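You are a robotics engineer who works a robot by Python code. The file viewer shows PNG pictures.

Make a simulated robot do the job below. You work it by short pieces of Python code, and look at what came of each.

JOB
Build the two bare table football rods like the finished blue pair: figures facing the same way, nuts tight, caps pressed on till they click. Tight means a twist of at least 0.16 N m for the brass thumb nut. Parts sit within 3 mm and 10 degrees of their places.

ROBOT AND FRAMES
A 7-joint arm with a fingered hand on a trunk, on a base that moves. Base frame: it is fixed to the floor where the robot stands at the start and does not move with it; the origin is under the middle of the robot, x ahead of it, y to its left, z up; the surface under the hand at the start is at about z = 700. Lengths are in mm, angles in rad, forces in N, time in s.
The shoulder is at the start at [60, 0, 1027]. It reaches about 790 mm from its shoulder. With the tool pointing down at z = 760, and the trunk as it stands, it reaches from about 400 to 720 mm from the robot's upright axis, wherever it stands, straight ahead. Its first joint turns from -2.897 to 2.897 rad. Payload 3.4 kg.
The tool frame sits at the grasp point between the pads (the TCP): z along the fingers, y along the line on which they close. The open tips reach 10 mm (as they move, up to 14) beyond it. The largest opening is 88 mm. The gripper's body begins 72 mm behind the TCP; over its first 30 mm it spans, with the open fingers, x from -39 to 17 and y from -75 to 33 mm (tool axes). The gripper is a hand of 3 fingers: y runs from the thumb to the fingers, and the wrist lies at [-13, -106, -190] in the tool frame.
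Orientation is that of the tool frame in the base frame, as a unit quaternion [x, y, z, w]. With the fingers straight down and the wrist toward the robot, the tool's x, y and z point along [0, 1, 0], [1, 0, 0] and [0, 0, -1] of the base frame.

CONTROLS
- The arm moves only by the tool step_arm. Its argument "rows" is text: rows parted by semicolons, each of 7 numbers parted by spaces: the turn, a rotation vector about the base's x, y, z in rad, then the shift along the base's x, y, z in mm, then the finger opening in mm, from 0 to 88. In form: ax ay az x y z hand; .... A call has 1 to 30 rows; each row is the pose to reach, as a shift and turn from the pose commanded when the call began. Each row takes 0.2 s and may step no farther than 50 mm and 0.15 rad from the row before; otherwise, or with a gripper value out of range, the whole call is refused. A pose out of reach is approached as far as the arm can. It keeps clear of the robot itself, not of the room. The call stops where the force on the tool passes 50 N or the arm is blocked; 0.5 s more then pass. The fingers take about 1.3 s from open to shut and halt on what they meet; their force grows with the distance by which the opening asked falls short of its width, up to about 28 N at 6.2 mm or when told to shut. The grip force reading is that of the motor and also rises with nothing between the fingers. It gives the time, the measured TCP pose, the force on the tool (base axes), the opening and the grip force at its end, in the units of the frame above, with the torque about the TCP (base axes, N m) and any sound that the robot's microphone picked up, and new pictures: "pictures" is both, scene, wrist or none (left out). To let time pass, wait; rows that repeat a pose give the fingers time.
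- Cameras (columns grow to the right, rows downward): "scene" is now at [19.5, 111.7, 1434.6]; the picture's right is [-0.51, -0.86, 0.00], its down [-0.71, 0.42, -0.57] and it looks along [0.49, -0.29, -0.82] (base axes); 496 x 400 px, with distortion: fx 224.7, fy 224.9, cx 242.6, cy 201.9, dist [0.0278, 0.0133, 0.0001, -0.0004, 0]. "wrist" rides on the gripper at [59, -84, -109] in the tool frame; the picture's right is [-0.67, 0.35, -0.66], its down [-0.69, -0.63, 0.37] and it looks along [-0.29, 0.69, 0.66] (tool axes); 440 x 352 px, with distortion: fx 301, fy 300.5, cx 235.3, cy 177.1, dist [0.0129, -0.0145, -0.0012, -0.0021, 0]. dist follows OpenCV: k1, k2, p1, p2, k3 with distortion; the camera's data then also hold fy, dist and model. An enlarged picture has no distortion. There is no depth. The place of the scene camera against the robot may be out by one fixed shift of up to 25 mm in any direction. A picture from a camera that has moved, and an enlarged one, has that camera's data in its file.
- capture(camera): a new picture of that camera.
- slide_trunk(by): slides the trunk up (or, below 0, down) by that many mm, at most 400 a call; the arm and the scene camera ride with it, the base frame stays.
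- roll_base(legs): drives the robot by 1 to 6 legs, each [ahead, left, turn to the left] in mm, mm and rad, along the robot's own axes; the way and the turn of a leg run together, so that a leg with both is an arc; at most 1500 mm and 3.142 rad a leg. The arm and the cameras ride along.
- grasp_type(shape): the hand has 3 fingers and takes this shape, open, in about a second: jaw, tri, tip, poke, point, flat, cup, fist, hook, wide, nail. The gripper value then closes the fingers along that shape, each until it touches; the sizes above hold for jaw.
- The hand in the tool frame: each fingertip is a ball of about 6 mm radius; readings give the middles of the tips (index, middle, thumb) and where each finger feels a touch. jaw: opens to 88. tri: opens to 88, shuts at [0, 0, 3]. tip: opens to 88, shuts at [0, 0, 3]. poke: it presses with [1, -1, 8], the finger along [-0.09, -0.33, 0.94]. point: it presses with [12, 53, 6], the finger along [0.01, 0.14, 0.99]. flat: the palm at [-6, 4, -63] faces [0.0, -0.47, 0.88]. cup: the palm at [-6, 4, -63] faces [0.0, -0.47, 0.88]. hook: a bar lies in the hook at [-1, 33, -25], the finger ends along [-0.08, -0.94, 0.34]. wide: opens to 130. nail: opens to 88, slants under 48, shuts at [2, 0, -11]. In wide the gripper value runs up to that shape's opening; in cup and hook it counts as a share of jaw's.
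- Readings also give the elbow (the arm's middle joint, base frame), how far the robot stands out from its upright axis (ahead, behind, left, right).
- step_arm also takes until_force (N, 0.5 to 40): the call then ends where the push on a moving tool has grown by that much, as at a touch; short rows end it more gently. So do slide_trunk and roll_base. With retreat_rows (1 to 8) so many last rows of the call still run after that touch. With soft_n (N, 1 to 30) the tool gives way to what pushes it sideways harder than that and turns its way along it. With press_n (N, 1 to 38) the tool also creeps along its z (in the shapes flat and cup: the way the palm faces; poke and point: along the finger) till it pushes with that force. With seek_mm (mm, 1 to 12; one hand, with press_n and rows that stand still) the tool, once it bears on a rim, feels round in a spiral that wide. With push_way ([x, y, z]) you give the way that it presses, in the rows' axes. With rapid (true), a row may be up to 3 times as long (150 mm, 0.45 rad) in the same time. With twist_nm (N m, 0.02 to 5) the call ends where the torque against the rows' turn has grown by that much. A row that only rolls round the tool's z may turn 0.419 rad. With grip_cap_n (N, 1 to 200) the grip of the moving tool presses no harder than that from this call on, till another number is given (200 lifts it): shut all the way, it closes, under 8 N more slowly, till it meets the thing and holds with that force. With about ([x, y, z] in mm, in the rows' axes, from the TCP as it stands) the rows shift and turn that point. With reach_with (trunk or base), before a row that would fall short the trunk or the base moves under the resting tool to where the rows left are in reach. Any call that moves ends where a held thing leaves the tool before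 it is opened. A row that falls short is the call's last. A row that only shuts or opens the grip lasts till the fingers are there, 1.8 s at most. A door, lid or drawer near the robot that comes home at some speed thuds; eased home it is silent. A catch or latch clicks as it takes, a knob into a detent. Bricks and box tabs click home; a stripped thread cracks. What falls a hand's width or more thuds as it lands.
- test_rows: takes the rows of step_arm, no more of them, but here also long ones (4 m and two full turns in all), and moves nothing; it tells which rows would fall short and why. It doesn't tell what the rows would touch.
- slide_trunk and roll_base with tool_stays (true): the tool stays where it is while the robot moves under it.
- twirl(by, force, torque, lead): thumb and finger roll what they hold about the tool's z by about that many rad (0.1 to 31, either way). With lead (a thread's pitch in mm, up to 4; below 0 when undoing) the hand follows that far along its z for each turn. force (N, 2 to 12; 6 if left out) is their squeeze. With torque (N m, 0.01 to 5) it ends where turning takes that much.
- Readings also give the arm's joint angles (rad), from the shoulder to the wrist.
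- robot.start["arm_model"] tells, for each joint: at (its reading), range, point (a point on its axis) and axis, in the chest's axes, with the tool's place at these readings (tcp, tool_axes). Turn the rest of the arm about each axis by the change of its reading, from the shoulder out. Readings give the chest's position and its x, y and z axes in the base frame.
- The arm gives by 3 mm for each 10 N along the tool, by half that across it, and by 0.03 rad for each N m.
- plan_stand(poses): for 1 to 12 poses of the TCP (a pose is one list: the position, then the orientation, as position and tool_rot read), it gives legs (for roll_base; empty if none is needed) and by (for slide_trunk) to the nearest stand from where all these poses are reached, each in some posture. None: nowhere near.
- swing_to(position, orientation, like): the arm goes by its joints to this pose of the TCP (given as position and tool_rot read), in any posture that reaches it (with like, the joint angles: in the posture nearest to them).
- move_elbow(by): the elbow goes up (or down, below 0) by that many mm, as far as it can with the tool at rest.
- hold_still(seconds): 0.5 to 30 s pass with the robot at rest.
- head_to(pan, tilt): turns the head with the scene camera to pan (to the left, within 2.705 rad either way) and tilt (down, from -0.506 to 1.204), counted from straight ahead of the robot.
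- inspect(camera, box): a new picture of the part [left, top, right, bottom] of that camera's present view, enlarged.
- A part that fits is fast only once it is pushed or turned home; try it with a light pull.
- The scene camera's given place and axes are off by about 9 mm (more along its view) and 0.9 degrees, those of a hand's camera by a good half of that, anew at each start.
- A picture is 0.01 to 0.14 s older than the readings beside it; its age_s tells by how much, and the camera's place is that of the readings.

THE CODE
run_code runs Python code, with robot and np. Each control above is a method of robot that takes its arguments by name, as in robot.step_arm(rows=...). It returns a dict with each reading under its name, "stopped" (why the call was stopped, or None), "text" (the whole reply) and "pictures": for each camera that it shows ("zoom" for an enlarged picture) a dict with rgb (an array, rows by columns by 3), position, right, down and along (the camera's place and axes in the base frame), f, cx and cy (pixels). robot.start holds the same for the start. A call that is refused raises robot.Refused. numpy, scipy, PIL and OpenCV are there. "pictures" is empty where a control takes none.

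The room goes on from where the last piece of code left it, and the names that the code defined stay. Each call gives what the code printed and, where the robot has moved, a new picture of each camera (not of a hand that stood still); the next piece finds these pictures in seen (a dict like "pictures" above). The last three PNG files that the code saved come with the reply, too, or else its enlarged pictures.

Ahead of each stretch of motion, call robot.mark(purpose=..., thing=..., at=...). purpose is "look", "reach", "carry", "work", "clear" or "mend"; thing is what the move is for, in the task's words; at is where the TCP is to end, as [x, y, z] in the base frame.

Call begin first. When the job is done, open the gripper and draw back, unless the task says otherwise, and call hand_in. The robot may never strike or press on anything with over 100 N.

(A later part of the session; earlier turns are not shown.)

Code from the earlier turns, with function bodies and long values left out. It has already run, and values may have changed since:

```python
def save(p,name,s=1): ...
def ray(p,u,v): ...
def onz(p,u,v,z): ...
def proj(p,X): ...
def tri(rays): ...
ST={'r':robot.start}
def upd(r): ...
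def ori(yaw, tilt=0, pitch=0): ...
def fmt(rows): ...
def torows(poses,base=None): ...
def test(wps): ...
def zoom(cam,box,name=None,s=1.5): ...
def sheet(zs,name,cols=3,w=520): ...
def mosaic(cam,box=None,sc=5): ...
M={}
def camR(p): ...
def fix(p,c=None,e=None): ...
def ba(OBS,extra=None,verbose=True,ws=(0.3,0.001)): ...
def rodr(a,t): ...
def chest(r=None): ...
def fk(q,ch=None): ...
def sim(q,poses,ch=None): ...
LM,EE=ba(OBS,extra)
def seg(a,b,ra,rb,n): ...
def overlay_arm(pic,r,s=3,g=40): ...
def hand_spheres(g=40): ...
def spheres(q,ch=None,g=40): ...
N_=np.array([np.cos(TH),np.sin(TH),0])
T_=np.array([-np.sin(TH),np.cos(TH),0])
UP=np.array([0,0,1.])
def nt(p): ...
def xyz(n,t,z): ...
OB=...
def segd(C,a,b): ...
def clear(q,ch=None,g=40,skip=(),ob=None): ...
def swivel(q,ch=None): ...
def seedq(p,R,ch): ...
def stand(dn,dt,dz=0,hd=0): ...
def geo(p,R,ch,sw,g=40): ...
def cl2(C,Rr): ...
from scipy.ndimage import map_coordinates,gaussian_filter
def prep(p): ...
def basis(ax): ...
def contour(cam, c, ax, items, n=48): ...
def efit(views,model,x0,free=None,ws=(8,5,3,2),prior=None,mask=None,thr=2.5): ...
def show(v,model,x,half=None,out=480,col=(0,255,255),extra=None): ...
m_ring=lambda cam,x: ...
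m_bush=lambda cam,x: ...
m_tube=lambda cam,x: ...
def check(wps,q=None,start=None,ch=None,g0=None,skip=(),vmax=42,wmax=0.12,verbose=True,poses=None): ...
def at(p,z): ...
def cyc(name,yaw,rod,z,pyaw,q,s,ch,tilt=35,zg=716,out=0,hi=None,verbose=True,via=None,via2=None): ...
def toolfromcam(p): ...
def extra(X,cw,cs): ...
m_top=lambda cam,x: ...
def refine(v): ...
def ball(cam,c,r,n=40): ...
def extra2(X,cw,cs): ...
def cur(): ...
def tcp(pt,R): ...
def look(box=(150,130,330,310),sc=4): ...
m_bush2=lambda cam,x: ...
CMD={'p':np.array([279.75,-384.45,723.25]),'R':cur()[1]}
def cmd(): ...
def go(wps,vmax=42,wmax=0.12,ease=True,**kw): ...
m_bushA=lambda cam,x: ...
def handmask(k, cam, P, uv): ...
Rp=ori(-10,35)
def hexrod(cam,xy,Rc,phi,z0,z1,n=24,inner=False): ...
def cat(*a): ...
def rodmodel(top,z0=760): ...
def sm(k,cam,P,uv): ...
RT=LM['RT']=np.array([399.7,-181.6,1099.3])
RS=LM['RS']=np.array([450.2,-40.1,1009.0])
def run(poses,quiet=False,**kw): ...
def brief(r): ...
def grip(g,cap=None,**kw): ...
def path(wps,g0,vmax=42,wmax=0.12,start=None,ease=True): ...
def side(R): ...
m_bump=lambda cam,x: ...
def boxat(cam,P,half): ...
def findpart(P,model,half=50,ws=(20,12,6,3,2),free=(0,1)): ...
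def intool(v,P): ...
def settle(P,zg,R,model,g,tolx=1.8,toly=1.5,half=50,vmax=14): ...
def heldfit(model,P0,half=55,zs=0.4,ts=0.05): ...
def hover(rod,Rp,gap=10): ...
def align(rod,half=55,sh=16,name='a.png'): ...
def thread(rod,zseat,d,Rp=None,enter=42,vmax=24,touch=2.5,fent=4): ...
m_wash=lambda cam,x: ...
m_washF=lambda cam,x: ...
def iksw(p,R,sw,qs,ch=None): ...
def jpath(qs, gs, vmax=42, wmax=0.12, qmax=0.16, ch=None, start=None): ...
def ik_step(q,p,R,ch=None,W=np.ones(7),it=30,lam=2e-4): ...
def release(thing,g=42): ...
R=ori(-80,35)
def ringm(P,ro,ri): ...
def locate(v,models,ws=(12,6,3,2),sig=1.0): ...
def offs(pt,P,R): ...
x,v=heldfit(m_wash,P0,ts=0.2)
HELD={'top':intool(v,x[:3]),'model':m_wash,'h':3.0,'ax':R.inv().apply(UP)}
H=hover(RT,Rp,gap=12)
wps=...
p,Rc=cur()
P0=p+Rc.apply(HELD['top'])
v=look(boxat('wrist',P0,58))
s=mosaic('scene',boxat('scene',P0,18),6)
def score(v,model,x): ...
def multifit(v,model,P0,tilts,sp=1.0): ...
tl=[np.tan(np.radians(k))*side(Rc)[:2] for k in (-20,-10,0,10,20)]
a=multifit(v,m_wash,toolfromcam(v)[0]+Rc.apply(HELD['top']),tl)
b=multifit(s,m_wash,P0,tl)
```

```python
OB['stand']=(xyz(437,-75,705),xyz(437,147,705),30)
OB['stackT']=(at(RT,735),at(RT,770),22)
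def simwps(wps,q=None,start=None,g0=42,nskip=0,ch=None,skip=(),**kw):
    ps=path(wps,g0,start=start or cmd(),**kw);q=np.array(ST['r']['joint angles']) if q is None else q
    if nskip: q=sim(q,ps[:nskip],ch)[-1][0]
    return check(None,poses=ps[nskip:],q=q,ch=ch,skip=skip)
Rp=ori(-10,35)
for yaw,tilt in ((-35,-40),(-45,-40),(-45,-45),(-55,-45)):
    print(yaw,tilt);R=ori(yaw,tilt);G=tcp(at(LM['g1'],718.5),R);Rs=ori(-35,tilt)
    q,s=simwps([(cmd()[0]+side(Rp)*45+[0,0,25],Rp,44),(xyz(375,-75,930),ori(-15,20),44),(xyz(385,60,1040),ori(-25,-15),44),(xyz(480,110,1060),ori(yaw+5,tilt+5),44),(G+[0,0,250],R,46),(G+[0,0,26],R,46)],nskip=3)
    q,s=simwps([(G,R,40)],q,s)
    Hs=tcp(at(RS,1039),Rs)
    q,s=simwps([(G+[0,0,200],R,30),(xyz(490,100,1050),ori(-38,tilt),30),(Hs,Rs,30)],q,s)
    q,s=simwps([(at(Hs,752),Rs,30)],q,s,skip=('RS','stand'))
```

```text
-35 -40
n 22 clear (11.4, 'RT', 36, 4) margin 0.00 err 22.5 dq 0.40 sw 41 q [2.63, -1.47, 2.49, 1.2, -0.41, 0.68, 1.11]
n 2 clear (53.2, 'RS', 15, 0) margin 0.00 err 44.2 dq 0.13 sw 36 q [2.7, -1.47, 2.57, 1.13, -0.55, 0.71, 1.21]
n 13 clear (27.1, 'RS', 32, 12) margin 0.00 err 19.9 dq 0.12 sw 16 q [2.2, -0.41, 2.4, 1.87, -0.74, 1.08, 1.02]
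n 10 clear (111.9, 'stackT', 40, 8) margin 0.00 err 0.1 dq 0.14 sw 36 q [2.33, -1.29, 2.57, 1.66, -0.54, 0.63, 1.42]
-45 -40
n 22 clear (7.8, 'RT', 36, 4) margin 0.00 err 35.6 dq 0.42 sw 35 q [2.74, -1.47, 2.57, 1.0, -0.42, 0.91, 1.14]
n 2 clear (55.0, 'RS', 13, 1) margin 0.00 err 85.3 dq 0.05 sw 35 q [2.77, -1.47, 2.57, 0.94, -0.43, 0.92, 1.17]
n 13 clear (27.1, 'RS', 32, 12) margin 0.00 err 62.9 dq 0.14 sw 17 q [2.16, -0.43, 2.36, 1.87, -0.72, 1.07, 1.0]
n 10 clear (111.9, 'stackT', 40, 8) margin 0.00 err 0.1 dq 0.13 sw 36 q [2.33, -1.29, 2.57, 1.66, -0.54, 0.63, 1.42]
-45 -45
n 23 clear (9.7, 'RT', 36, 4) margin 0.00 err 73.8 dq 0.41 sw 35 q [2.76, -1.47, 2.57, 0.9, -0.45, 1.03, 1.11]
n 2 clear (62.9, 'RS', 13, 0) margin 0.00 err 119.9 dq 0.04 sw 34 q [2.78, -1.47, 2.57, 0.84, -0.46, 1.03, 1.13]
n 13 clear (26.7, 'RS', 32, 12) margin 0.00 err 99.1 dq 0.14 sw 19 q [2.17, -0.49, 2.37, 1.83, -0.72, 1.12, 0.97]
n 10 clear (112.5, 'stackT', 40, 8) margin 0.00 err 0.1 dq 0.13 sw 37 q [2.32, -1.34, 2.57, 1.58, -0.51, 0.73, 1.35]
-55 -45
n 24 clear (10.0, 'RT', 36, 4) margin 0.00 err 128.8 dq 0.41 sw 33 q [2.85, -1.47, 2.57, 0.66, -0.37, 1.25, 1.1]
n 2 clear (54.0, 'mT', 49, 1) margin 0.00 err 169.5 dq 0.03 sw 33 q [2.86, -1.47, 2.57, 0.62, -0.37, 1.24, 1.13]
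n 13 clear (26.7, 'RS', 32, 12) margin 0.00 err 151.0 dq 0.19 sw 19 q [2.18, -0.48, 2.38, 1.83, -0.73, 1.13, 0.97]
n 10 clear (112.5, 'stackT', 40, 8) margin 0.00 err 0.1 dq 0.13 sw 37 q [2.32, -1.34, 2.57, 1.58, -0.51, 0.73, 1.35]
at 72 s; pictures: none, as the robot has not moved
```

```python
for yaw,tilt in ((-35,-40),(-45,-40),(-45,-45)):
    print(yaw,tilt);R=ori(yaw,tilt);G=tcp(at(LM['g1'],718.5),R);Rs=ori(-45,tilt)
    q,s=simwps([(cmd()[0]+side(Rp)*45+[0,0,25],Rp,44),(xyz(470,-110,1050),ori(-15,28),44),(xyz(530,-40,1140),ori(-20,5),44),(xyz(550,66,1090),ori(yaw+10,tilt+12),44),(G+[0,0,230],R,46),(G+[0,0,26],R,46)],nskip=3)
    q,s=simwps([(G,R,40)],q,s)
    Hs=tcp(at(RS,1039),Rs)
    q,s=simwps([(G+[0,0,200],R,30),(xyz(490,100,1050),ori(-45,tilt),30),(Hs,Rs,30)],q,s)
    q,s=simwps([(at(Hs,752),Rs,30)],q,s,skip=('RS','stand'))
    q0,s0=q,s
    for yc in (-56,-60,-64):
        Rc_=ori(yc,35);Gc=tcp(at(LM['C'],711),Rc_);print('  C',yc)
        q,s=simwps([(s0[0]-side(Rs)*45+[0,0,25],Rs,44),(xyz(520,150,950),ori(-50,-20),44),(xyz(590,90,1030),ori(yc,20),44),(Gc+[0,0,270],Rc_,46),(Gc+[0,0,26],Rc_,46)],q0,s0,nskip=3)
        q,s=simwps([(Gc,Rc_,40)],q,s)
```

```text
-35 -40
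n 24 clear (19.5, 'RS', 13, 23) margin 0.69 err 0.0 dq 0.29 sw -2 q [-0.08, 1.34, 0.03, 1.2, -1.3, 0.97, 1.45]
n 2 clear (18.3, 'RS', 12, 1) margin 0.63 err 0.0 dq 0.06 sw -2 q [-0.08, 1.43, 0.02, 1.12, -1.3, 0.97, 1.46]
n 13 clear (19.3, 'RS', 13, 0) margin 0.59 err 0.0 dq 0.13 sw -4 q [-0.13, 0.41, 0.19, 1.74, -0.97, 1.41, 1.24]
n 10 clear (108.6, 'stackT', 40, 8) margin 0.61 err 0.0 dq 0.13 sw -5 q [-0.22, 1.2, 0.09, 1.53, -1.18, 1.11, 1.74]
  C -56
n 20 clear (-3.1, 'RS', 13, 19) margin 0.70 err 0.0 dq 0.32 sw 35 q [-0.15, 1.35, -0.54, 1.56, -0.21, -0.54, 1.65]
n 2 clear (-3.5, 'RS', 13, 0) margin 0.62 err 0.0 dq 0.06 sw 37 q [-0.14, 1.44, -0.54, 1.48, -0.16, -0.55, 1.64]
  C -60
n 20 clear (-11.6, 'RS', 14, 18) margin 0.60 err 0.0 dq 0.48 sw 50 q [-0.33, 1.46, -0.73, 1.57, -0.2, -0.52, 1.95]
n 2 clear (-11.5, 'RS', 14, 0) margin 0.51 err 0.0 dq 0.06 sw 52 q [-0.32, 1.55, -0.73, 1.49, -0.14, -0.52, 1.94]
  C -64
n 20 clear (-17.5, 'RS', 15, 17) margin 0.48 err 0.0 dq 0.54 sw 62 q [-0.48, 1.58, -0.88, 1.57, -0.23, -0.48, 2.26]
n 2 clear (-16.8, 'RS', 15, 0) margin 0.39 err 0.0 dq 0.06 sw 64 q [-0.46, 1.67, -0.87, 1.49, -0.16, -0.47, 2.25]
-45 -40
n 25 clear (17.9, 'RS', 12, 24) margin 0.63 err 0.0 dq 0.30 sw -3 q [-0.07, 1.43, 0.04, 1.0, -1.14, 1.12, 1.38]
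n 2 clear (15.8, 'RS', 12, 0) margin 0.52 err 0.0 dq 0.07 sw -3 q [-0.07, 1.54, 0.04, 0.89, -1.14, 1.12, 1.37]
n 13 clear (15.9, 'RS', 12, 0) margin 0.57 err 0.0 dq 0.13 sw -4 q [-0.14, 0.41, 0.18, 1.74, -0.97, 1.41, 1.24]
n 10 clear (108.6, 'stackT', 40, 8) margin 0.61 err 0.0 dq 0.13 sw -5 q [-0.22, 1.2, 0.08, 1.53, -1.17, 1.11, 1.74]
  C -56
n 20 clear (-3.0, 'RS', 13, 19) margin 0.70 err 0.0 dq 0.32 sw 35 q [-0.15, 1.35, -0.54, 1.56, -0.21, -0.54, 1.65]
n 2 clear (-3.5, 'RS', 13, 1) margin 0.62 err 0.0 dq 0.06 sw 37 q [-0.14, 1.44, -0.54, 1.48, -0.16, -0.55, 1.64]
  C -60
n 20 clear (-11.6, 'RS', 14, 18) margin 0.60 err 0.0 dq 0.47 sw 50 q [-0.33, 1.46, -0.73, 1.57, -0.2, -0.52, 1.95]
n 2 clear (-11.5, 'RS', 14, 0) margin 0.51 err 0.0 dq 0.06 sw 52 q [-0.32, 1.55, -0.72, 1.49, -0.14, -0.52, 1.94]
  C -64
n 20 clear (-17.5, 'RS', 15, 17) margin 0.48 err 0.0 dq 0.53 sw 62 q [-0.48, 1.58, -0.87, 1.57, -0.23, -0.48, 2.25]
n 2 clear (-16.8, 'RS', 15, 0) margin 0.39 err 0.0 dq 0.06 sw 64 q [-0.46, 1.67, -0.87, 1.49, -0.16, -0.47, 2.25]
-45 -45
n 25 clear (22.1, 'RS', 12, 24) margin 0.54 err 0.0 dq 0.29 sw -4 q [-0.08, 1.52, 0.06, 0.85, -1.14, 1.22, 1.29]
n 2 clear (21.1, 'RS', 11, 0) margin 0.42 err 0.0 dq 0.09 sw -4 q [-0.09, 1.64, 0.06, 0.71, -1.14, 1.23, 1.27]
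n 13 clear (21.2, 'RS', 11, 0) margin 0.47 err 0.0 dq 0.14 sw -5 q [-0.16, 0.47, 0.18, 1.7, -0.99, 1.49, 1.21]
n 10 clear (109.1, 'stackT', 40, 8) margin 0.54 err 0.0 dq 0.13 sw -6 q [-0.23, 1.26, 0.09, 1.43, -1.15, 1.2, 1.66]
  C -56
n 20 clear (-3.1, 'RS', 13, 19) margin 0.70 err 0.0 dq 0.32 sw 35 q [-0.15, 1.35, -0.54, 1.56, -0.21, -0.54, 1.66]
n 2 clear (-3.6, 'RS', 13, 0) margin 0.61 err 0.0 dq 0.06 sw 37 q [-0.14, 1.45, -0.54, 1.48, -0.16, -0.55, 1.64]
  C -60
n 20 clear (-11.6, 'RS', 14, 18) margin 0.59 err 0.0 dq 0.46 sw 50 q [-0.34, 1.47, -0.73, 1.57, -0.2, -0.52, 1.96]
n 2 clear (-11.5, 'RS', 14, 0) margin 0.50 err 0.0 dq 0.06 sw 52 q [-0.32, 1.56, -0.73, 1.49, -0.14, -0.52, 1.95]
  C -64
n 20 clear (-17.5, 'RS', 15, 17) margin 0.48 err 0.0 dq 0.58 sw 62 q [-0.48, 1.58, -0.88, 1.57, -0.23, -0.48, 2.26]
n 2 clear (-16.8, 'RS', 15, 0) margin 0.39 err 0.0 dq 0.06 sw 64 q [-0.47, 1.67, -0.87, 1.49, -0.17, -0.47, 2.25]
at 72 s; pictures: none, as the robot has not moved
```

```python
def prof(ps,q=None,ch=None,skip=()):
    q=np.array(ST['r']['joint angles']) if q is None else q;o=[]
    for p,R,g in ps:
        q,e=ik_step(q,np.array(p),R.as_matrix(),ch);c=clear(q,ch,g,skip);o.append('%d%s/%d'%(c[0],c[1],c[2])+('!' if e>1 else ''))
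    print(' '.join(o));print('  q',q.round(2).tolist(),'sw %.0f'%swivel(q,ch));return q
R=ori(-34,-43);G=tcp(at(LM['g1'],718.5),R)
wps=[(cmd()[0]+side(Rp)*50+[0,0,25],Rp,46),(xyz(475,-115,1060),ori(-15,28),46),(xyz(535,-45,1155),ori(-20,5),46),(xyz(552,68,1110),ori(-27,-28),46),(G+[0,0,270],R,46),(G+[0,0,26],R,46)]
ps=path(wps,46);q=prof(ps+[(G,R,40)])
C,Rr=spheres(q);print('lowest',sorted([(round(c[2]-r),i) for i,(c,r) in enumerate(zip(C,Rr))])[:8],'camera',nt(C[-3]),C[-3][2]-Rr[-3])
```

```text
5stackT/32 24stackT/32 49RT/32 58RT/48 62RT/48 64RT/48 65RT/48 65RT/48 63RT/48 53RT/48 60RT/48 76RT/48 82RT/48 90RT/48 103RT/48 116RT/48 125RT/48 109RS/48 85RS/48 70RS/46 65RS/44 52RS/21 48RS/21 43RS/15 32RS/14 27RS/13 25RS/13 24RS/13 23RS/12
  q [-0.1, 1.47, 0.02, 1.07, -1.3, 1.01, 1.41] sw -1
lowest [(710, 32), (714, 48), (718, 31), (719, 40), (722, 47), (725, 30), (728, 39), (730, 46)] camera [492.3 225.2 765.5] 739.4920661553639
at 72 s; pictures: none, as the robot has not moved
```

```python
release('white washer',46)
robot.mark(purpose='reach',thing='second green bush',at=[float(v) for v in G])
r=go(wps[:-1]+[(G+[0,0,110],R,46)],pictures='both')
prof(path([(G+[0,0,26],R,46),(G,R,42)],46))
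save(mosaic('scene',[130,110,330,260],4),'a.png')
```

```text
t 79.6 pos [544.8, -109.8, 830.0] F [-0.3, 0.2, 0.7] T [-0.02, -0.01, 0.0] w 45.0 ff 0.1 stop None
    err [ 0.5 -0.4 -1.3] [-0.1 -0.  -0.4] q [-0.103, 1.105, 0.002, 1.365, -1.237, 1.023, 1.335] tips [0.3, 29.5, 2.6] [0.0, -29.6, 2.7]
38RS/15 30RS/14 27RS/13 26RS/12 26RS/12
  q [-0.12, 1.46, -0.01, 1.07, -1.27, 0.99, 1.41] sw 1
at 80 s; pictures: scene, wrist, a.png
```

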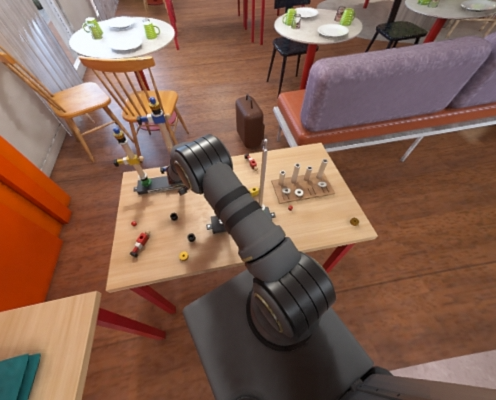

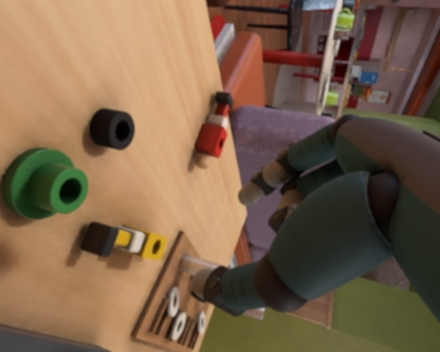

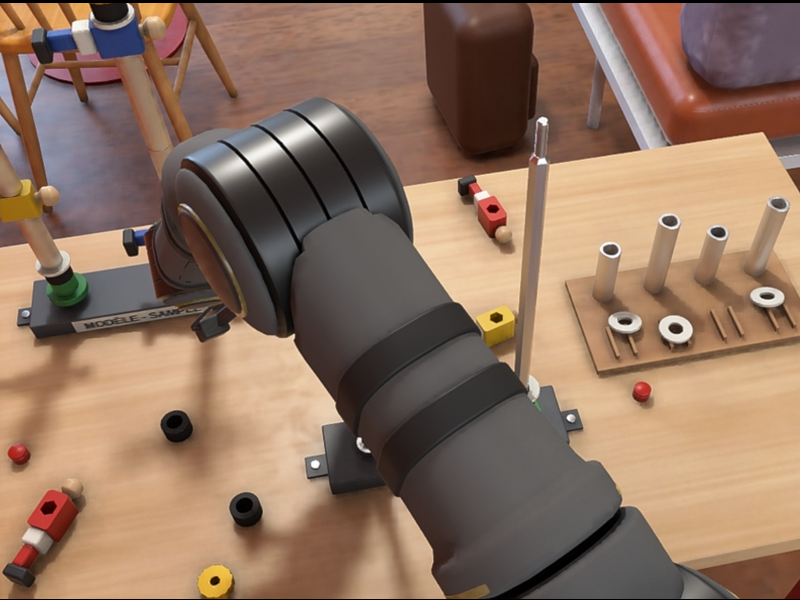

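```python
x,v=findpart(LM['g1'],m_bushA,half=60,ws=(14,7,3,2));i1=show(v,m_bushA,x)
if np.linalg.norm(x[:3]-LM['g1'])<5:
    P=(x[:3]+LM['g1'])/2;G=tcp(at(P,718.5),R)
    r=go([(G,R,44)],vmax=22)
    x,v=findpart(P,m_bushA,half=60,ws=(14,7,3,2));d=offs(toolfromcam(v)[0],at(x,718.5),R)
    x3,e=efit([v],m_bushA,x,free=[0,1,2],ws=(6,3,2),mask=handmask,prior=lambda y:(y[:3]-x[:3])/1.5);d3=offs(toolfromcam(v)[0],x3[:3]-[0,0,7.3],R)
    sheet([i1,show(v,m_bushA,x3)],'a.png')
else: save(i1,'a.png')
```

```text
found [ 544.  -110.6  725.8] shift [0.4 0.2 0. ] (0.96, 140, 162)
t 81.6 pos [545.5, -110.9, 720.8] F [0.9, 0.5, 0.7] T [0.02, -0.02, -0.01] w 43.8 ff 0.0 stop None
    err [ 0.3 -2.5 -0.8] [-0.1  0.1 -0.4] q [-0.106, 1.475, -0.009, 1.061, -1.267, 0.995, 1.407] tips [-0.3, 28.2, 3.2] [0.0, -29.6, 2.7]
found [ 544.2 -110.7  725.8] shift [0.4 0.  0. ] (0.41, 119, 162)
part - pinch: across 2.5 along -1.3 height 1.4
part - pinch: across 3.4 along -2.0 height 1.7
at 82 s; pictures: scene, wrist, a.png
```

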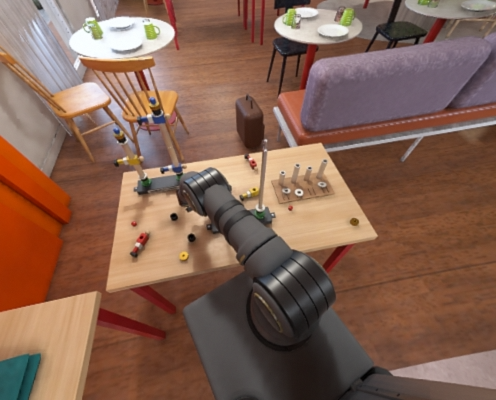

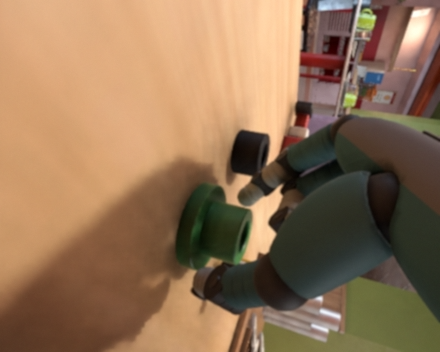

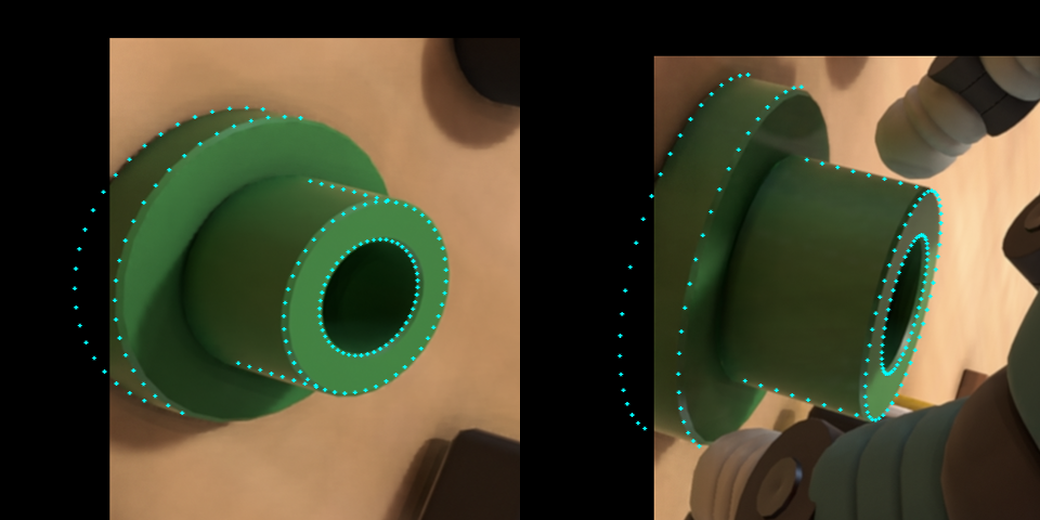

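```python
r=run([(cmd()[0]+d*0.85,R,40)])
r=grip(0,cap=10)
v=look(boxat('wrist',at(P,716),62));tips=np.array(r['fingertips']);pw,Rw=toolfromcam(v)
x,e=efit([v],m_bushA,x,ws=(14,7,3,2),mask=handmask,prior=lambda y:np.r_[(y[:3]-P)/1.0,y[3:]/0.03]);print(x[:3],np.degrees(x[3:]),e,intool(v,x[:3]));offs(pw,x[:3]-[0,0,7.3],R)
save(show(v,m_bushA,x),'a.png')
```

```text
t 82.2 pos [545.7, -108.0, 721.1] F [-0.1, -0.1, -0.6] T [0.0, 0.0, 0.03] w 37.0 ff 0.0 stop None
    err [ 0.5 -1.4 -1.1] [-0.   0.  -0.4] q [-0.112, 1.473, -0.005, 1.059, -1.264, 1.0, 1.403] tips [-0.5, 24.0, 2.9] [-0.5, -25.0, 3.5]
t 83.9 pos [545.7, -108.2, 721.4] F [-0.1, 0.1, -0.1] T [-0.02, 0.03, 0.01] w 21.4 ff 10.5 stop None
    ['mean force: [-0.21, -0.13, -0.08]', 'touch: [[0.6, 13.1, 4.3], -, [0.8, -14.0, 1.7]]']
    err [ 0.5 -1.6 -0.8] [-0.   0.  -0.4] q [-0.112, 1.471, -0.005, 1.061, -1.264, 1.0, 1.403] tips [0.2, 16.4, 2.6] [0.8, -18.3, 1.6]
[ 544.4 -108.5  726.1] [ 0.1 -0.5] (0.2, 100, 170) [-4.4 -0.9 -3.2]
part - pinch: across 0.8 along -0.9 height -0.1
at 84 s; pictures: scene, wrist, a.png
```

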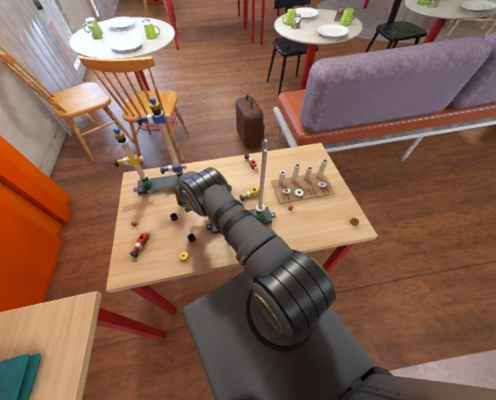

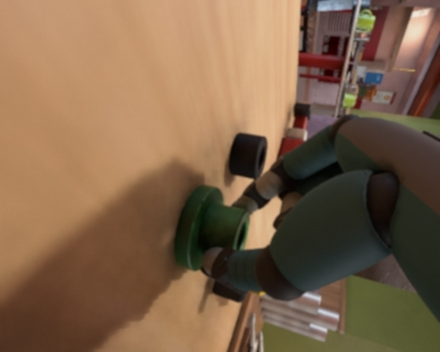

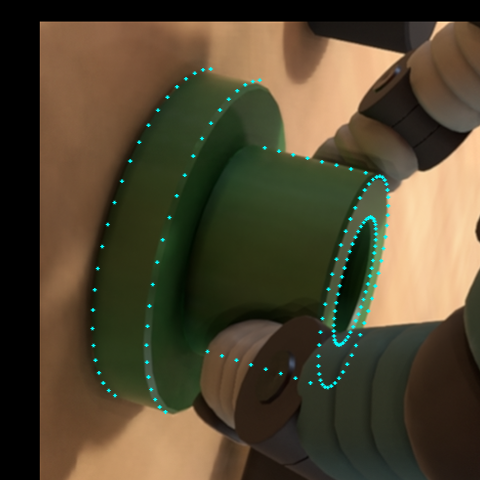

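```python
HELD={'top':intool(v,x[:3]),'model':m_bushA,'h':25.0,'ax':R.inv().apply(UP)}
Rs=ori(-45,-43);H=hover(RS,Rs,gap=11)
wps=[(cmd()[0]+[0,0,220],R,0),(H+N_*50+[0,0,10],ori(-42,-43),0),(H,Rs,0)]
ps=path(wps,25);prof(ps)
print([ (round(np.linalg.norm((p[0]-RS)[:2])),round(p[0][2]-21-RS[2])) for p in ps[-8:]])
robot.mark(purpose='carry',thing='green bush onto the short rod',at=[float(v) for v in at(RS,753)])
r=go(wps)
d,ds=align(RS,half=62)
```

```text
28RS/12 30RS/13 37RS/14 48RS/15 50RS/21 53RS/22 67RS/22 77RS/46 65RS/48 49RS/48 31RS/48 22RS/32 19RS/32
  q [-0.19, 0.44, 0.12, 1.73, -0.97, 1.43, 1.21] sw -3
[(116, -109), (114, -69), (100, -32), (79, 1), (48, 20), (20, 16), (6, 11), (1, 10)]
t 87.1 pos [450.8, -40.7, 1039.4] F [0.3, 0.3, 0.3] T [-0.03, -0.01, -0.01] w 21.2 ff 9.8 stop None
    ['touch: [[-0.6, 13.1, 4.1], -, [0.7, -14.9, 1.7]]']
    err [-1.1 -0.6 -0.5] [-0.1 -0.2 -0.2] q [-0.169, 0.443, 0.143, 1.726, -0.976, 1.438, 1.218] tips [0.2, 16.4, 2.6] [0.8, -18.3, 1.6]
in tool [-5.   1.  -1.2] was [-4.4 -0.9 -3.2] tips mid -1.0 tilt [-1.1 -2.7] (0.57, 92, 170)
bottom - rod tip (by arm) [-0.5 -2.1  9.5]
by scene [-0.6 -2.9  9.5] (0.51, 36, 166)
at 87 s; pictures: scene, wrist, a.png
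```

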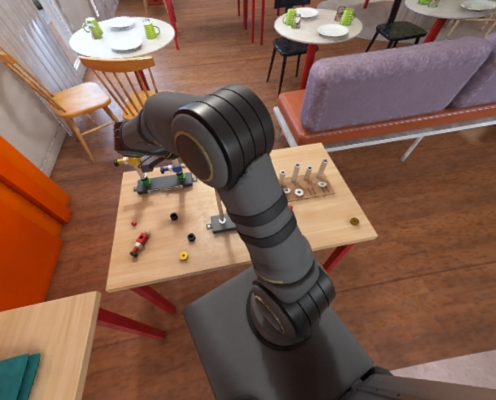

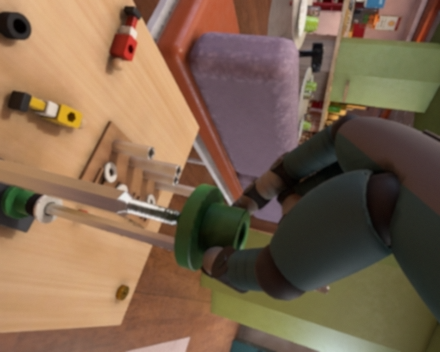

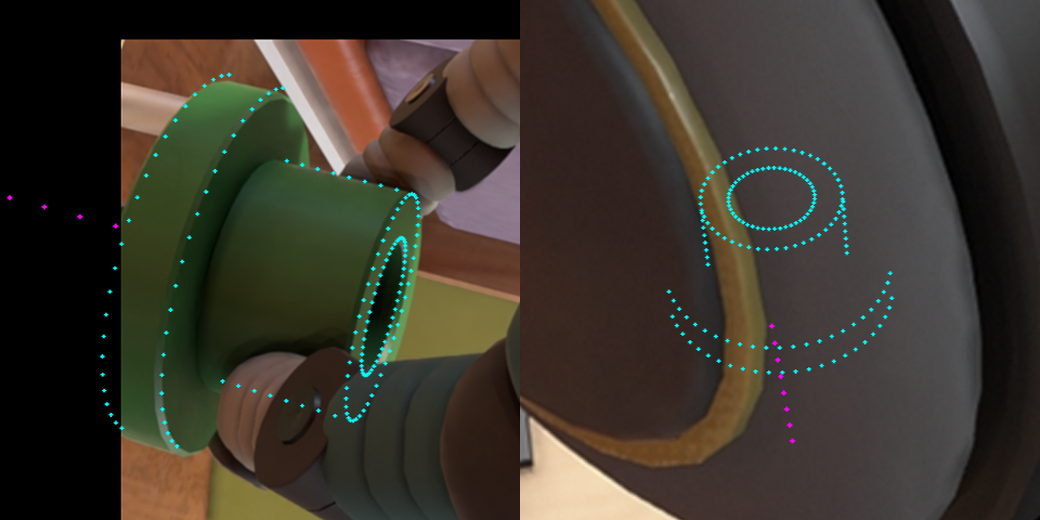

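```python
HELD['top']=np.array([-4.4,-0.9,-3.2]);HELD['ax']=R.inv().apply(UP)
v=mosaic('wrist',[0,150,290,300],4);pw,Rw=toolfromcam(v);P0=pw+Rw.apply(HELD['top'])
x,e=efit([v],m_bushA,[*P0,0,0],ws=(6,3,2),mask=handmask,prior=lambda y:np.r_[(y[:3]-P0)/0.7,y[3:]/0.02]);print(x[:3]-RS,np.degrees(x[3:]),e,intool(v,x[:3]))
def rodfit(v,rod,z0,z1=None,thread=True):
    top=rod[2];z1=z1 or top-36
    mod=lambda cam,y:cat(hexrod(cam,y[:2],7.45,70.5,z0,z1),*([contour(cam,at(y,top),UP,[('s',3.9,-24,-6,8)])] if thread else []))
    y,e=efit([v],mod,rod[:2],ws=(12,6,3,2),mask=handmask,prior=lambda y:(y-rod[:2])/1.0);print('rod seen',y-rod[:2],e);return y,mod
y,mod=rodfit(v,RS,880)
print('part - rod',x[:2]-y,'by arm',(cur()[0]+cur()[1].apply(HELD['top'])-RS))
save(show(v,m_bushA,x,half=520,out=1100,extra=mod(fix(v),y)[0])[200:800,:800],'a.png')
```

```text
[-1.2 -0.3 35.3] [-0.4 -0.7] (0.28, 111, 170) [-4.1 -1.  -3.4]
rod seen [-1.5 -8.4] (0.44, 61, 68)
part - rod [0.3 8.1] by arm [-1.1 -0.7 35.5]
at 87 s; pictures: a.png
```

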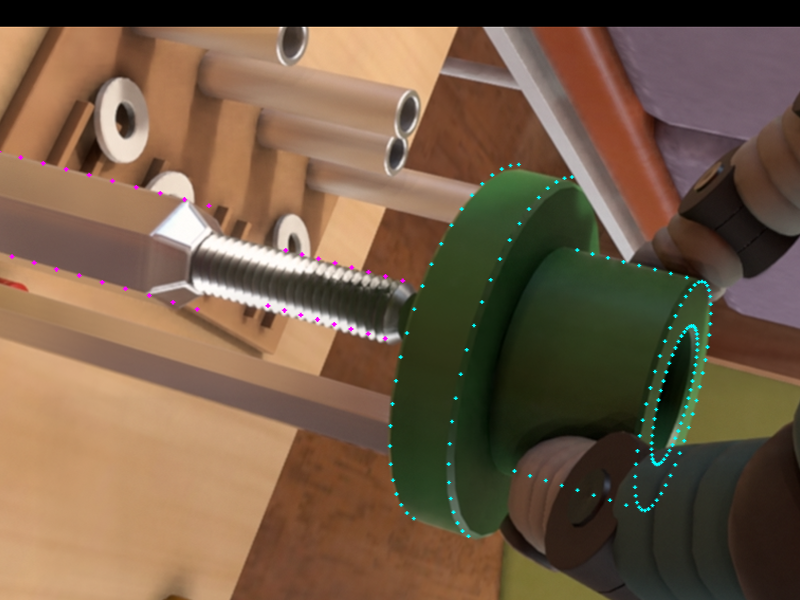

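```python
for nm,us,uw in (('DIP',(458,196),(800/0.7,548/0.7)),):
    X,e=tri([ray(fix(M['s5']),*us),ray(fix(M['w5']),*uw)]);p5,R5=M['w5']['tool'];Xt=R5.inv().apply(X-p5);ax=HELD['ax'];w=Xt-HELD['top'];print(nm,Xt,e,'distance from rod axis',np.linalg.norm(w-ax*(w@ax)))
ok=thread(RS,734,np.array([-0.8,-0.4]),enter=95,fent=3)
sheet([zoom('wrist',[130,150,330,310])],'a.png',w=700)
```

```text
DIP [  3.8  -2.  -38.9] [4.154114513496467, 4.154114513496604] distance from rod axis 30.33851082558179
t 92.0 pos [452.3, -40.2, 932.6] F [-0.9, 0.6, 0.7] T [0.02, 0.03, -0.03] w 22.7 ff 10.0 stop None
    ['touch: [[-0.6, 12.0, 3.2], -, [2.3, -13.7, 2.2]]']
    err [ 0.3 -0.5 -1.4] [-0.1 -0.1 -0.2] q [-0.202, 0.682, 0.105, 1.744, -1.033, 1.293, 1.435] tips [-0.1, 15.0, 2.5] [2.7, -17.8, 1.5]
t 94.4 pos [451.3, -38.2, 764.4] F [1.0, 0.0, 1.1] T [-0.03, -0.01, 0.04] w 22.4 ff 9.8 stop None
    ['touch: [[0.5, 11.7, 2.6], -, [2.3, -13.6, 2.3]]']
    err [-0.3  1.1  1.4] [-0.1 -0.1 -0.3] q [-0.248, 1.189, 0.054, 1.506, -1.121, 1.145, 1.677] tips [-0.1, 15.0, 2.5] [1.4, -17.9, 2.3]
t 96.1 pos [451.4, -40.8, 752.8] F [0.7, 0.7, 0.8] T [0.0, 0.02, 0.01] w 22.5 ff 10.0 stop stopped in row 5: the force on the tool changed by as much as was asked; the commanded pose now lies on the row's line, as far along as the tool got
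    ['touch: [[0.3, 11.9, 2.4], -, [0.8, -13.2, 1.8]]']
    err [-0.4 -0.6  0. ] [-0.  -0.2 -0.3] q [-0.251, 1.225, 0.047, 1.478, -1.122, 1.136, 1.682] tips [-0.1, 15.0, 2.5] [1.4, -17.9, 2.3]
bottom z 733.4602825395958 expected 734
at 96 s; pictures: scene, wrist, a.png
```

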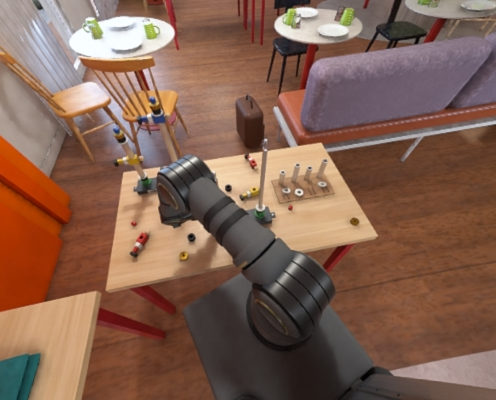

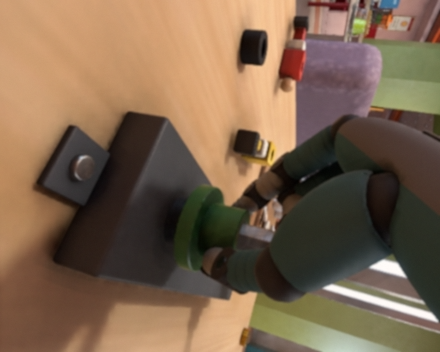

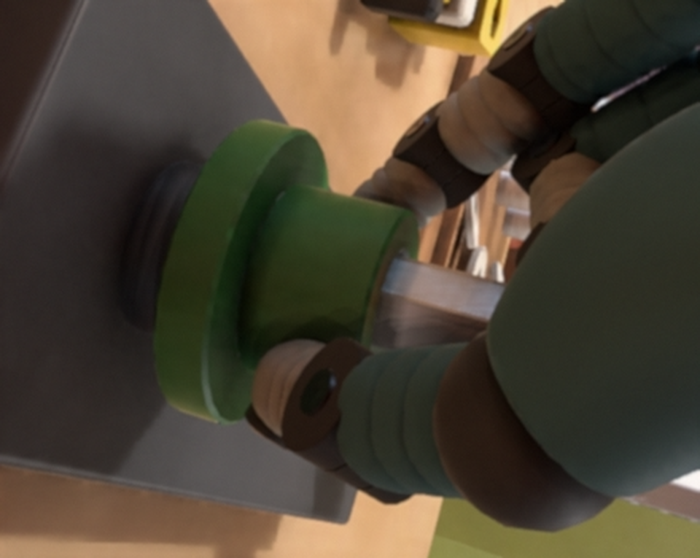

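```python
def chz(dz): c,C=chest();return (c+[0,0,dz],C)
def gaps(q,ch,g=40):
    C,Rr=spheres(q,ch,g);return {k:(round(float((segd(C,*OB[k][:2])-Rr-OB[k][2]).min()),1),int((segd(C,*OB[k][:2])-Rr).argmin())) for k in ('RS','RT')}
for yc in (-52,-56,-60):
  for D in (230,):
    Rc_=ori(yc,35);Gc=tcp(at(LM['C'],711),Rc_)
    wps=[(cmd()[0]-side(Rs)*50+[0,0,25],Rs,44),(xyz(520,160,960),ori(-48,-25),44),(xyz(585,110,1020),ori(yc,10),44),(Gc+[0,0,D+55],Rc_,46),(Gc+[0,0,D+26],Rc_,46)]
    print(yc,D);q=prof(path(wps,44));print([gaps(q,chz(-z)) for z in (0,60,120,D)])
    q2=prof(path([(Gc,Rc_,40)],44,start=(Gc+[0,0,26],Rc_)),q,chz(-D));print(gaps(q2,chz(-D)))
```

```text
-52 230
15RS/40 27stand/48 48RS/48 53RS/48 57RS/48 62RS/48 68RS/48 75RS/48 82RS/48 89RS/47 97RS/47 105RS/46 110RS/46 99RT/21 69RT/20 40RT/19 19RT/19 11RT/19 9RT/19
  q [0.35, 0.53, 0.0, 1.85, -0.64, -0.12, 1.43] sw 0
[{'RS': (88.7, 20), 'RT': (9.4, 19)}, {'RS': (57.6, 19), 'RT': (3.5, 17)}, {'RS': (42.8, 19), 'RT': (3.5, 17)}, {'RS': (42.6, 17), 'RT': (3.5, 17)}]
4RT/19 4RT/19
  q [0.27, 0.6, -0.1, 1.85, -0.57, -0.19, 1.4] sw 3
{'RS': (40.6, 16), 'RT': (4.0, 19)}
-56 230
15RS/40 27stand/48 48RS/48 53RS/48 58RS/48 62RS/48 68RS/48 75RS/48 83RS/48 90RS/47 98RS/47 106RS/46 111RS/46 104RT/21 75RT/20 46RT/20 27RT/19 20RT/19 18RT/19
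  q [0.07, 0.54, -0.29, 1.86, -0.73, -0.14, 1.69] sw 8
[{'RS': (81.9, 20), 'RT': (18.4, 19)}, {'RS': (48.0, 19), 'RT': (13.7, 19)}, {'RS': (30.7, 17), 'RT': (13.7, 19)}, {'RS': (28.3, 16), 'RT': (13.7, 19)}]
13RT/19 13RT/19
  q [-0.0, 0.62, -0.38, 1.86, -0.64, -0.22, 1.66] sw 13
{'RS': (25.1, 16), 'RT': (13.7, 19)}
-60 230
15RS/40 27stand/48 48RS/48 53RS/48 58RS/48 62RS/48 69RS/48 76RS/48 83RS/48 91RS/47 99RS/47 107RS/46 112RS/44 110RT/21 82RT/20 53RT/20 36RT/19 29RT/19 28RT/19
  q [-0.17, 0.59, -0.55, 1.87, -0.83, -0.16, 1.97] sw 17
[{'RS': (75.6, 20), 'RT': (28.2, 19)}, {'RS': (38.8, 19), 'RT': (24.1, 19)}, {'RS': (17.6, 17), 'RT': (24.1, 19)}, {'RS': (14.1, 16), 'RT': (24.1, 19)}]
11RS/16 10RS/16
  q [-0.24, 0.69, -0.63, 1.87, -0.73, -0.24, 1.95] sw 22
{'RS': (10.1, 16), 'RT': (24.1, 19)}
at 96 s; pictures: none, as the robot has not moved
```

```python
p,Rc=cmd();robot.mark(purpose='clear',thing='green bush',at=[float(v) for v in p-side(Rs)*50+[0,0,25]]);grip(44,quiet=True)
D=230;R=ori(-57.5,35);G=tcp(at(LM['C'],711),R)
wps=[(cmd()[0]-side(Rs)*50+[0,0,25],Rs,44),(xyz(520,160,930),ori(-48,-25),44),(xyz(585,115,1000),ori(-57,12),44),(G+T_*12+[0,0,D+45],R,46),(G+[0,0,D+26],R,46)]
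prof(path(wps,44))
robot.mark(purpose='reach',thing='black bumper behind the rods',at=[float(v) for v in G])
r=go(wps,pictures='both');q=np.array(r['joint angles'])
print(swivel(q),[gaps(q,chz(-z)) for z in (0,60,120,D)]);q2=prof(path([(G,R,40)],44,start=(G+[0,0,26],R)),q,chz(-D));print(gaps(q2,chz(-D)))
save(overlay_arm(r['pictures']['scene'],r,g=46)[100:800,300:1100],'a.png')
```

```text
15RS/40 27RS/40 48RS/48 54RS/48 60RS/48 66RS/48 74RS/48 81RS/48 86RS/44 91RS/44 97RS/44 97RS/22 93RS/22 89RS/21 63RT/20 38RT/19 25RT/19 22RT/19
  q [-0.12, 0.58, -0.51, 1.87, -0.92, -0.19, 2.0] sw 16
t 101.7 pos [594.5, -146.6, 969.6] F [-0.2, 0.2, 0.2] T [0.0, -0.01, 0.0] w 44.7 ff 0.0 stop None
    err [-0.9 -1.1  0. ] [ 0.3 -0.2 -0.2] q [-0.138, 0.583, -0.531, 1.873, -0.922, -0.201, 2.018] tips [0.4, 27.7, 3.5] [-0.3, -30.2, 1.8]
16.192679747402643 [{'RS': (79.9, 20), 'RT': (20.6, 19)}, {'RS': (45.4, 19), 'RT': (16.1, 19)}, {'RS': (25.5, 17), 'RT': (16.1, 19)}, {'RS': (21.4, 16), 'RT': (16.1, 19)}]
17RS/16 15RS/15
  q [-0.2, 0.69, -0.61, 1.87, -0.8, -0.27, 1.96] sw 21
{'RS': (15.9, 15), 'RT': (17.5, 19)}
at 102 s; pictures: scene, wrist, a.png
```

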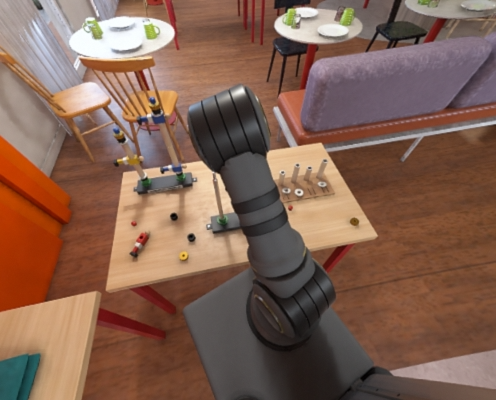

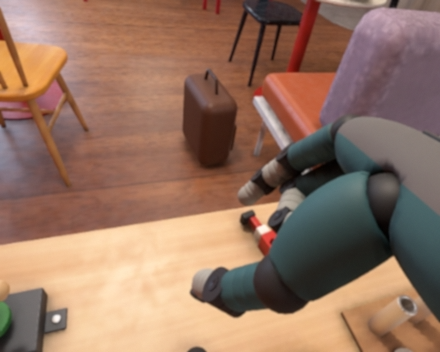

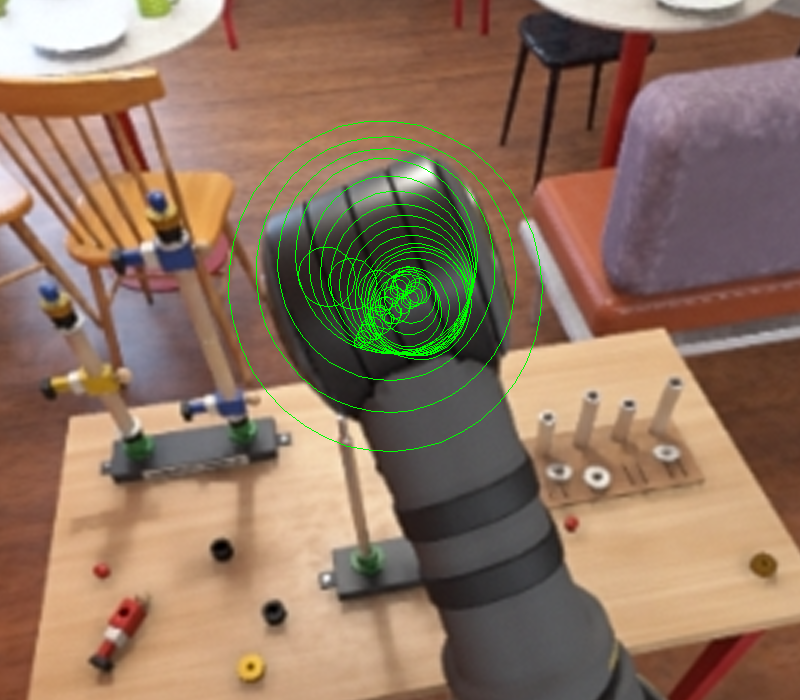

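```python
def trunk(by):
    z0=ST['r']['trunk travel left (down, up)'][1];r=upd(robot.slide_trunk(by=by));brief(r);CMD['p']=CMD['p']+[0,0,z0-r['trunk travel left (down, up)'][1]];print('    err',cur()[0]-CMD['p'],r['joint angles'],r['trunk travel left (down, up)']);return r
r=trunk(-D)
x,v=findpart(LM['C'],m_bump);save(show(v,m_bump,x),'a.png');print(gaps(np.array(r['joint angles']),chest()))
```

```text
t 105.1 pos [594.3, -146.9, 738.9] F [0.1, 0.7, 0.1] T [-0.02, 0.01, 0.0] w 44.7 ff 0.1 stop None
    err [-1.7 -1.8 -0.7] [-0.154, 0.592, -0.55, 1.873, -0.93, -0.208, 2.035] [-355.0, 235.0]
found [ 594.2 -146.3  717.6] shift [-2.3 -1.5  0. ] (0.3, 71, 138)
{'RS': (20.3, 16), 'RT': (16.5, 19)}
at 105 s; pictures: scene, wrist, a.png
```

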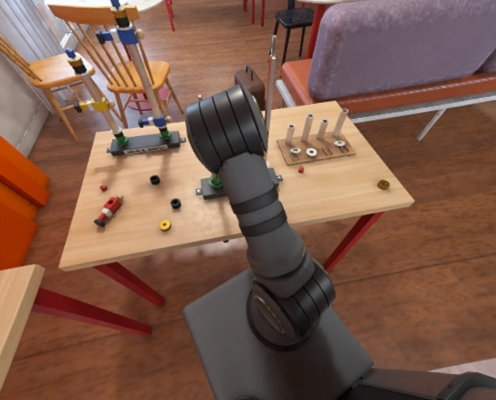

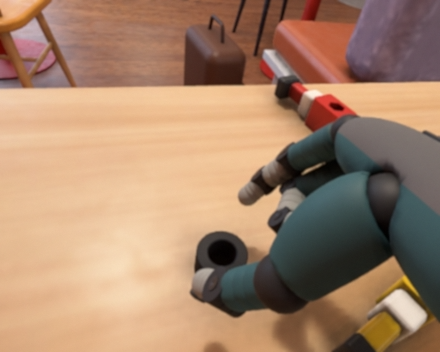

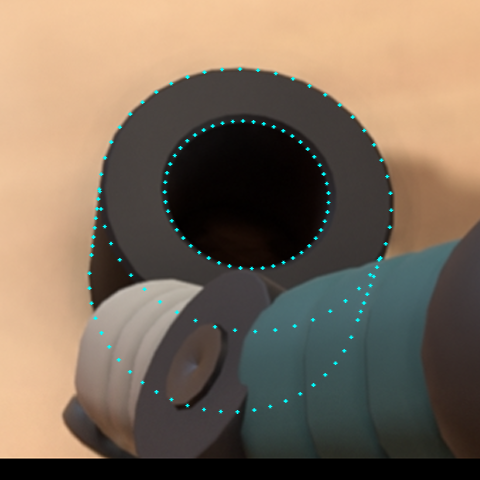

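```python
def finish(x,v,zg,R,model,g,tolx=1.8,toly=1.6,half=55,cap=10,trust=0.7):
    d=offs(toolfromcam(v)[0],at(x,zg),R);T1=cmd()[0]+d;T2=tcp(at(x,zg),R)
    r=go([(trust*T1+(1-trust)*T2,R,g)],vmax=12)
    x,v=findpart(x[:3],model,half,ws=(12,6,3,2));d=offs(toolfromcam(v)[0],at(x,zg),R);ex=-side(R)@d;ey=R.apply([0,1,0])@d
    if max(abs(ex),abs(ey))>5: print('too far, look');return x,v,False
    if abs(ex)>tolx or abs(ey)>toly or abs(d[2])>2.5: run([(cmd()[0]+d*0.85,R,g)])
    grip(0,cap=cap);return x,v,True
x,v,ok=finish(x,v,711,R,m_bump,40)
x,v=heldfit(m_bump,x[:3]);save(show(v,m_bump,x),'a.png')
```

```text
part - pinch: across 1.0 along -0.6 height -25.4
t 106.5 pos [594.2, -146.4, 712.7] F [0.6, -0.2, -0.6] T [0.0, 0.01, -0.04] w 40.2 ff 0.0 stop None
    err [-0.8 -2.  -1.1] [ 0.2 -0.1 -0.1] q [-0.209, 0.691, -0.616, 1.869, -0.792, -0.283, 1.969] tips [-0.2, 25.6, 3.2] [0.3, -26.6, 1.3]
found [ 595.3 -147.1  717.6] shift [ 1.  -0.9  0. ] (0.4, 108, 138)
part - pinch: across 0.5 along -0.2 height 0.4
t 108.1 pos [594.1, -146.4, 712.5] F [-0.5, -0.4, -0.6] T [0.03, 0.02, 0.0] w 21.1 ff 10.1 stop None
    ['mean force: [-0.12, 0.11, 0.02]', 'touch: [[0.6, 13.1, 2.6], -, [0.8, -15.2, 2.9]]']
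    err [-0.9 -2.  -1.3] [ 0.2 -0.1 -0.1] q [-0.209, 0.691, -0.616, 1.869, -0.792, -0.283, 1.967] tips [1.4, 15.7, 3.9] [0.2, -19.6, 2.3]
held [ 594.5 -145.6  719.3] tilt [ 1.1 -0.1] (0.42, 96, 144) tool [ 5.7 -1.9 -4.3]
at 108 s; pictures: scene, wrist, a.png
```

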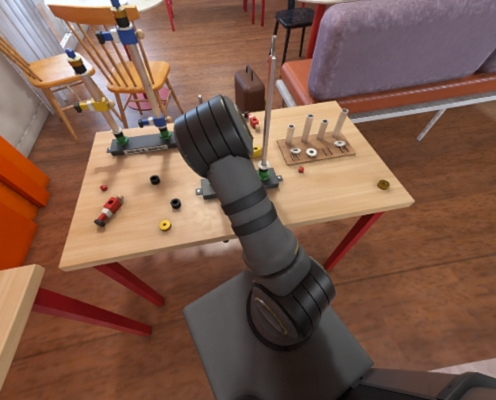

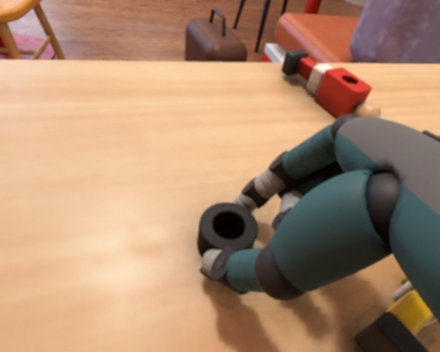

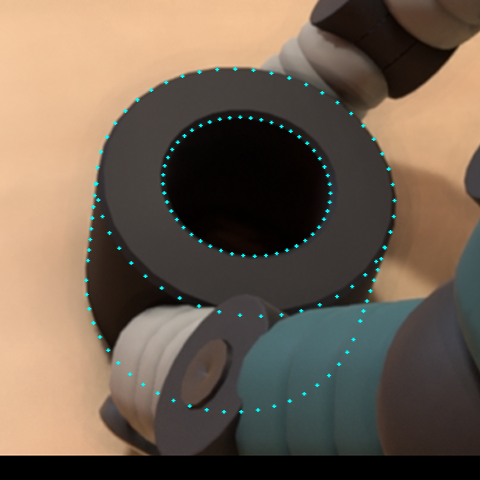

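```python
HELD={'top':intool(v,x[:3]),'model':m_bump,'h':17.3,'ax':R.inv().apply(UP)}
q=np.array(ST['r']['joint angles']);s0=(cmd()[0]+[0,0,D],R)
for ys in (-15,-20,-28):
    Rs=ori(ys,35);H=hover(RS,Rs)
    wps=[(xyz(560,85,1030),ori(-50,35),0),(H+N_*35+[0,0,16],ori(ys-8,35),0),(H,Rs,0)]
    print(ys);q1=prof(path(wps,25,start=s0),q,chz(D));q2=prof(path([(at(H,770),Rs,25)],25,start=(H,Rs)),q1,chz(D),skip=('RS',))
```

```text
-15
18RT/19 26RT/19 39RT/20 46RT/21 44RT/21 44RT/21 44RT/21 38RS/48 23RS/48 13RS/40 9RS/40
  q [0.07, 0.04, -0.4, 2.32, -1.76, -0.64, 2.02] sw 1
36RT/21 32RT/21 32RT/21 32RT/21 32RT/21 32RT/21 32RT/21 30stand/40 26stand/40
  q [0.18, 1.03, -0.26, 2.09, -0.84, -0.99, 1.1] sw 16
-20
18RT/19 26RT/19 40RT/20 46RT/21 46RT/21 49RT/21 38RS/48 23RS/48 13RS/40 9RS/40
  q [0.05, -0.01, -0.39, 2.36, -1.7, -0.54, 2.04] sw -0
45RT/21 41RT/21 41RT/21 41RT/21 41RT/21 41RT/21 41RT/21 30stand/40 26stand/40
  q [0.13, 1.03, -0.28, 2.13, -0.72, -1.0, 1.1] sw 17
-28
18RT/19 26RT/19 39RT/20 47RT/21 54RT/21 38RS/48 23RS/40 12RS/40 9RS/40
  q [0.02, -0.07, -0.37, 2.43, -1.58, -0.39, 2.05] sw -1
55RT/23 55RT/23 55RT/23 55RT/23 55RT/23 55RT/23 45stand/40 30stand/40 25stand/40
  q [0.05, 1.02, -0.29, 2.19, -0.52, -1.01, 1.11] sw 18
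at 108 s; pictures: none, as the robot has not moved
```

```python
Rs=ori(-17,35);H=hover(RS,Rs)
robot.mark(purpose='carry',thing='black bumper onto the short rod',at=[float(v) for v in at(RS,768)])
r=trunk(D)
wps=[(xyz(560,85,1030),ori(-50,35),0),(H+N_*35+[0,0,16],ori(-25,35),0),(H,Rs,0)]
prof(path(wps,25))
r=go(wps,vmax=36)
d,ds=align(RS,half=60)
```

```text
t 111.4 pos [594.0, -146.9, 941.8] F [0.0, -0.1, 0.5] T [-0.01, -0.04, 0.0] w 21.0 ff 9.9 stop None
    ['touch: [[-0.1, 12.5, 2.7], -, [1.7, -14.9, 3.0]]']
    err [-0.8 -2.1 -2.9] [-0.213, 0.691, -0.623, 1.868, -0.806, -0.284, 1.984] [-585.0, 5.0]
18RT/19 25RT/19 38RT/20 46RT/21 45RT/21 45RT/21 46RT/21 37RS/48 22RS/48 12RS/40 9RS/40
  q [0.07, 0.02, -0.39, 2.33, -1.75, -0.6, 2.05] sw 0
t 114.1 pos [451.2, -44.8, 1027.9] F [0.3, 0.4, 0.0] T [0.01, -0.02, -0.02] w 21.0 ff 9.9 stop None
    ['touch: [[-0.5, 11.6, 3.3], -, [0.9, -15.8, 2.8]]']
    err [ 0.1 -2.1 -1.1] [-0.   0.3 -0.3] q [0.07, 0.024, -0.393, 2.327, -1.754, -0.597, 2.056] tips [-0.4, 15.9, 3.2] [0.2, -19.6, 2.3]
in tool [ 5.3 -1.9 -4.1] was [ 5.7 -1.9 -4.3] tips mid -1.9 tilt [0.7 0.7] (0.4, 103, 146)
bottom - rod tip (by arm) [-0.2 -2.6  8.5]
by scene [ 0.  -1.9  8.7] (0.23, 102, 142)
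at 114 s; pictures: scene, wrist, a.png
```

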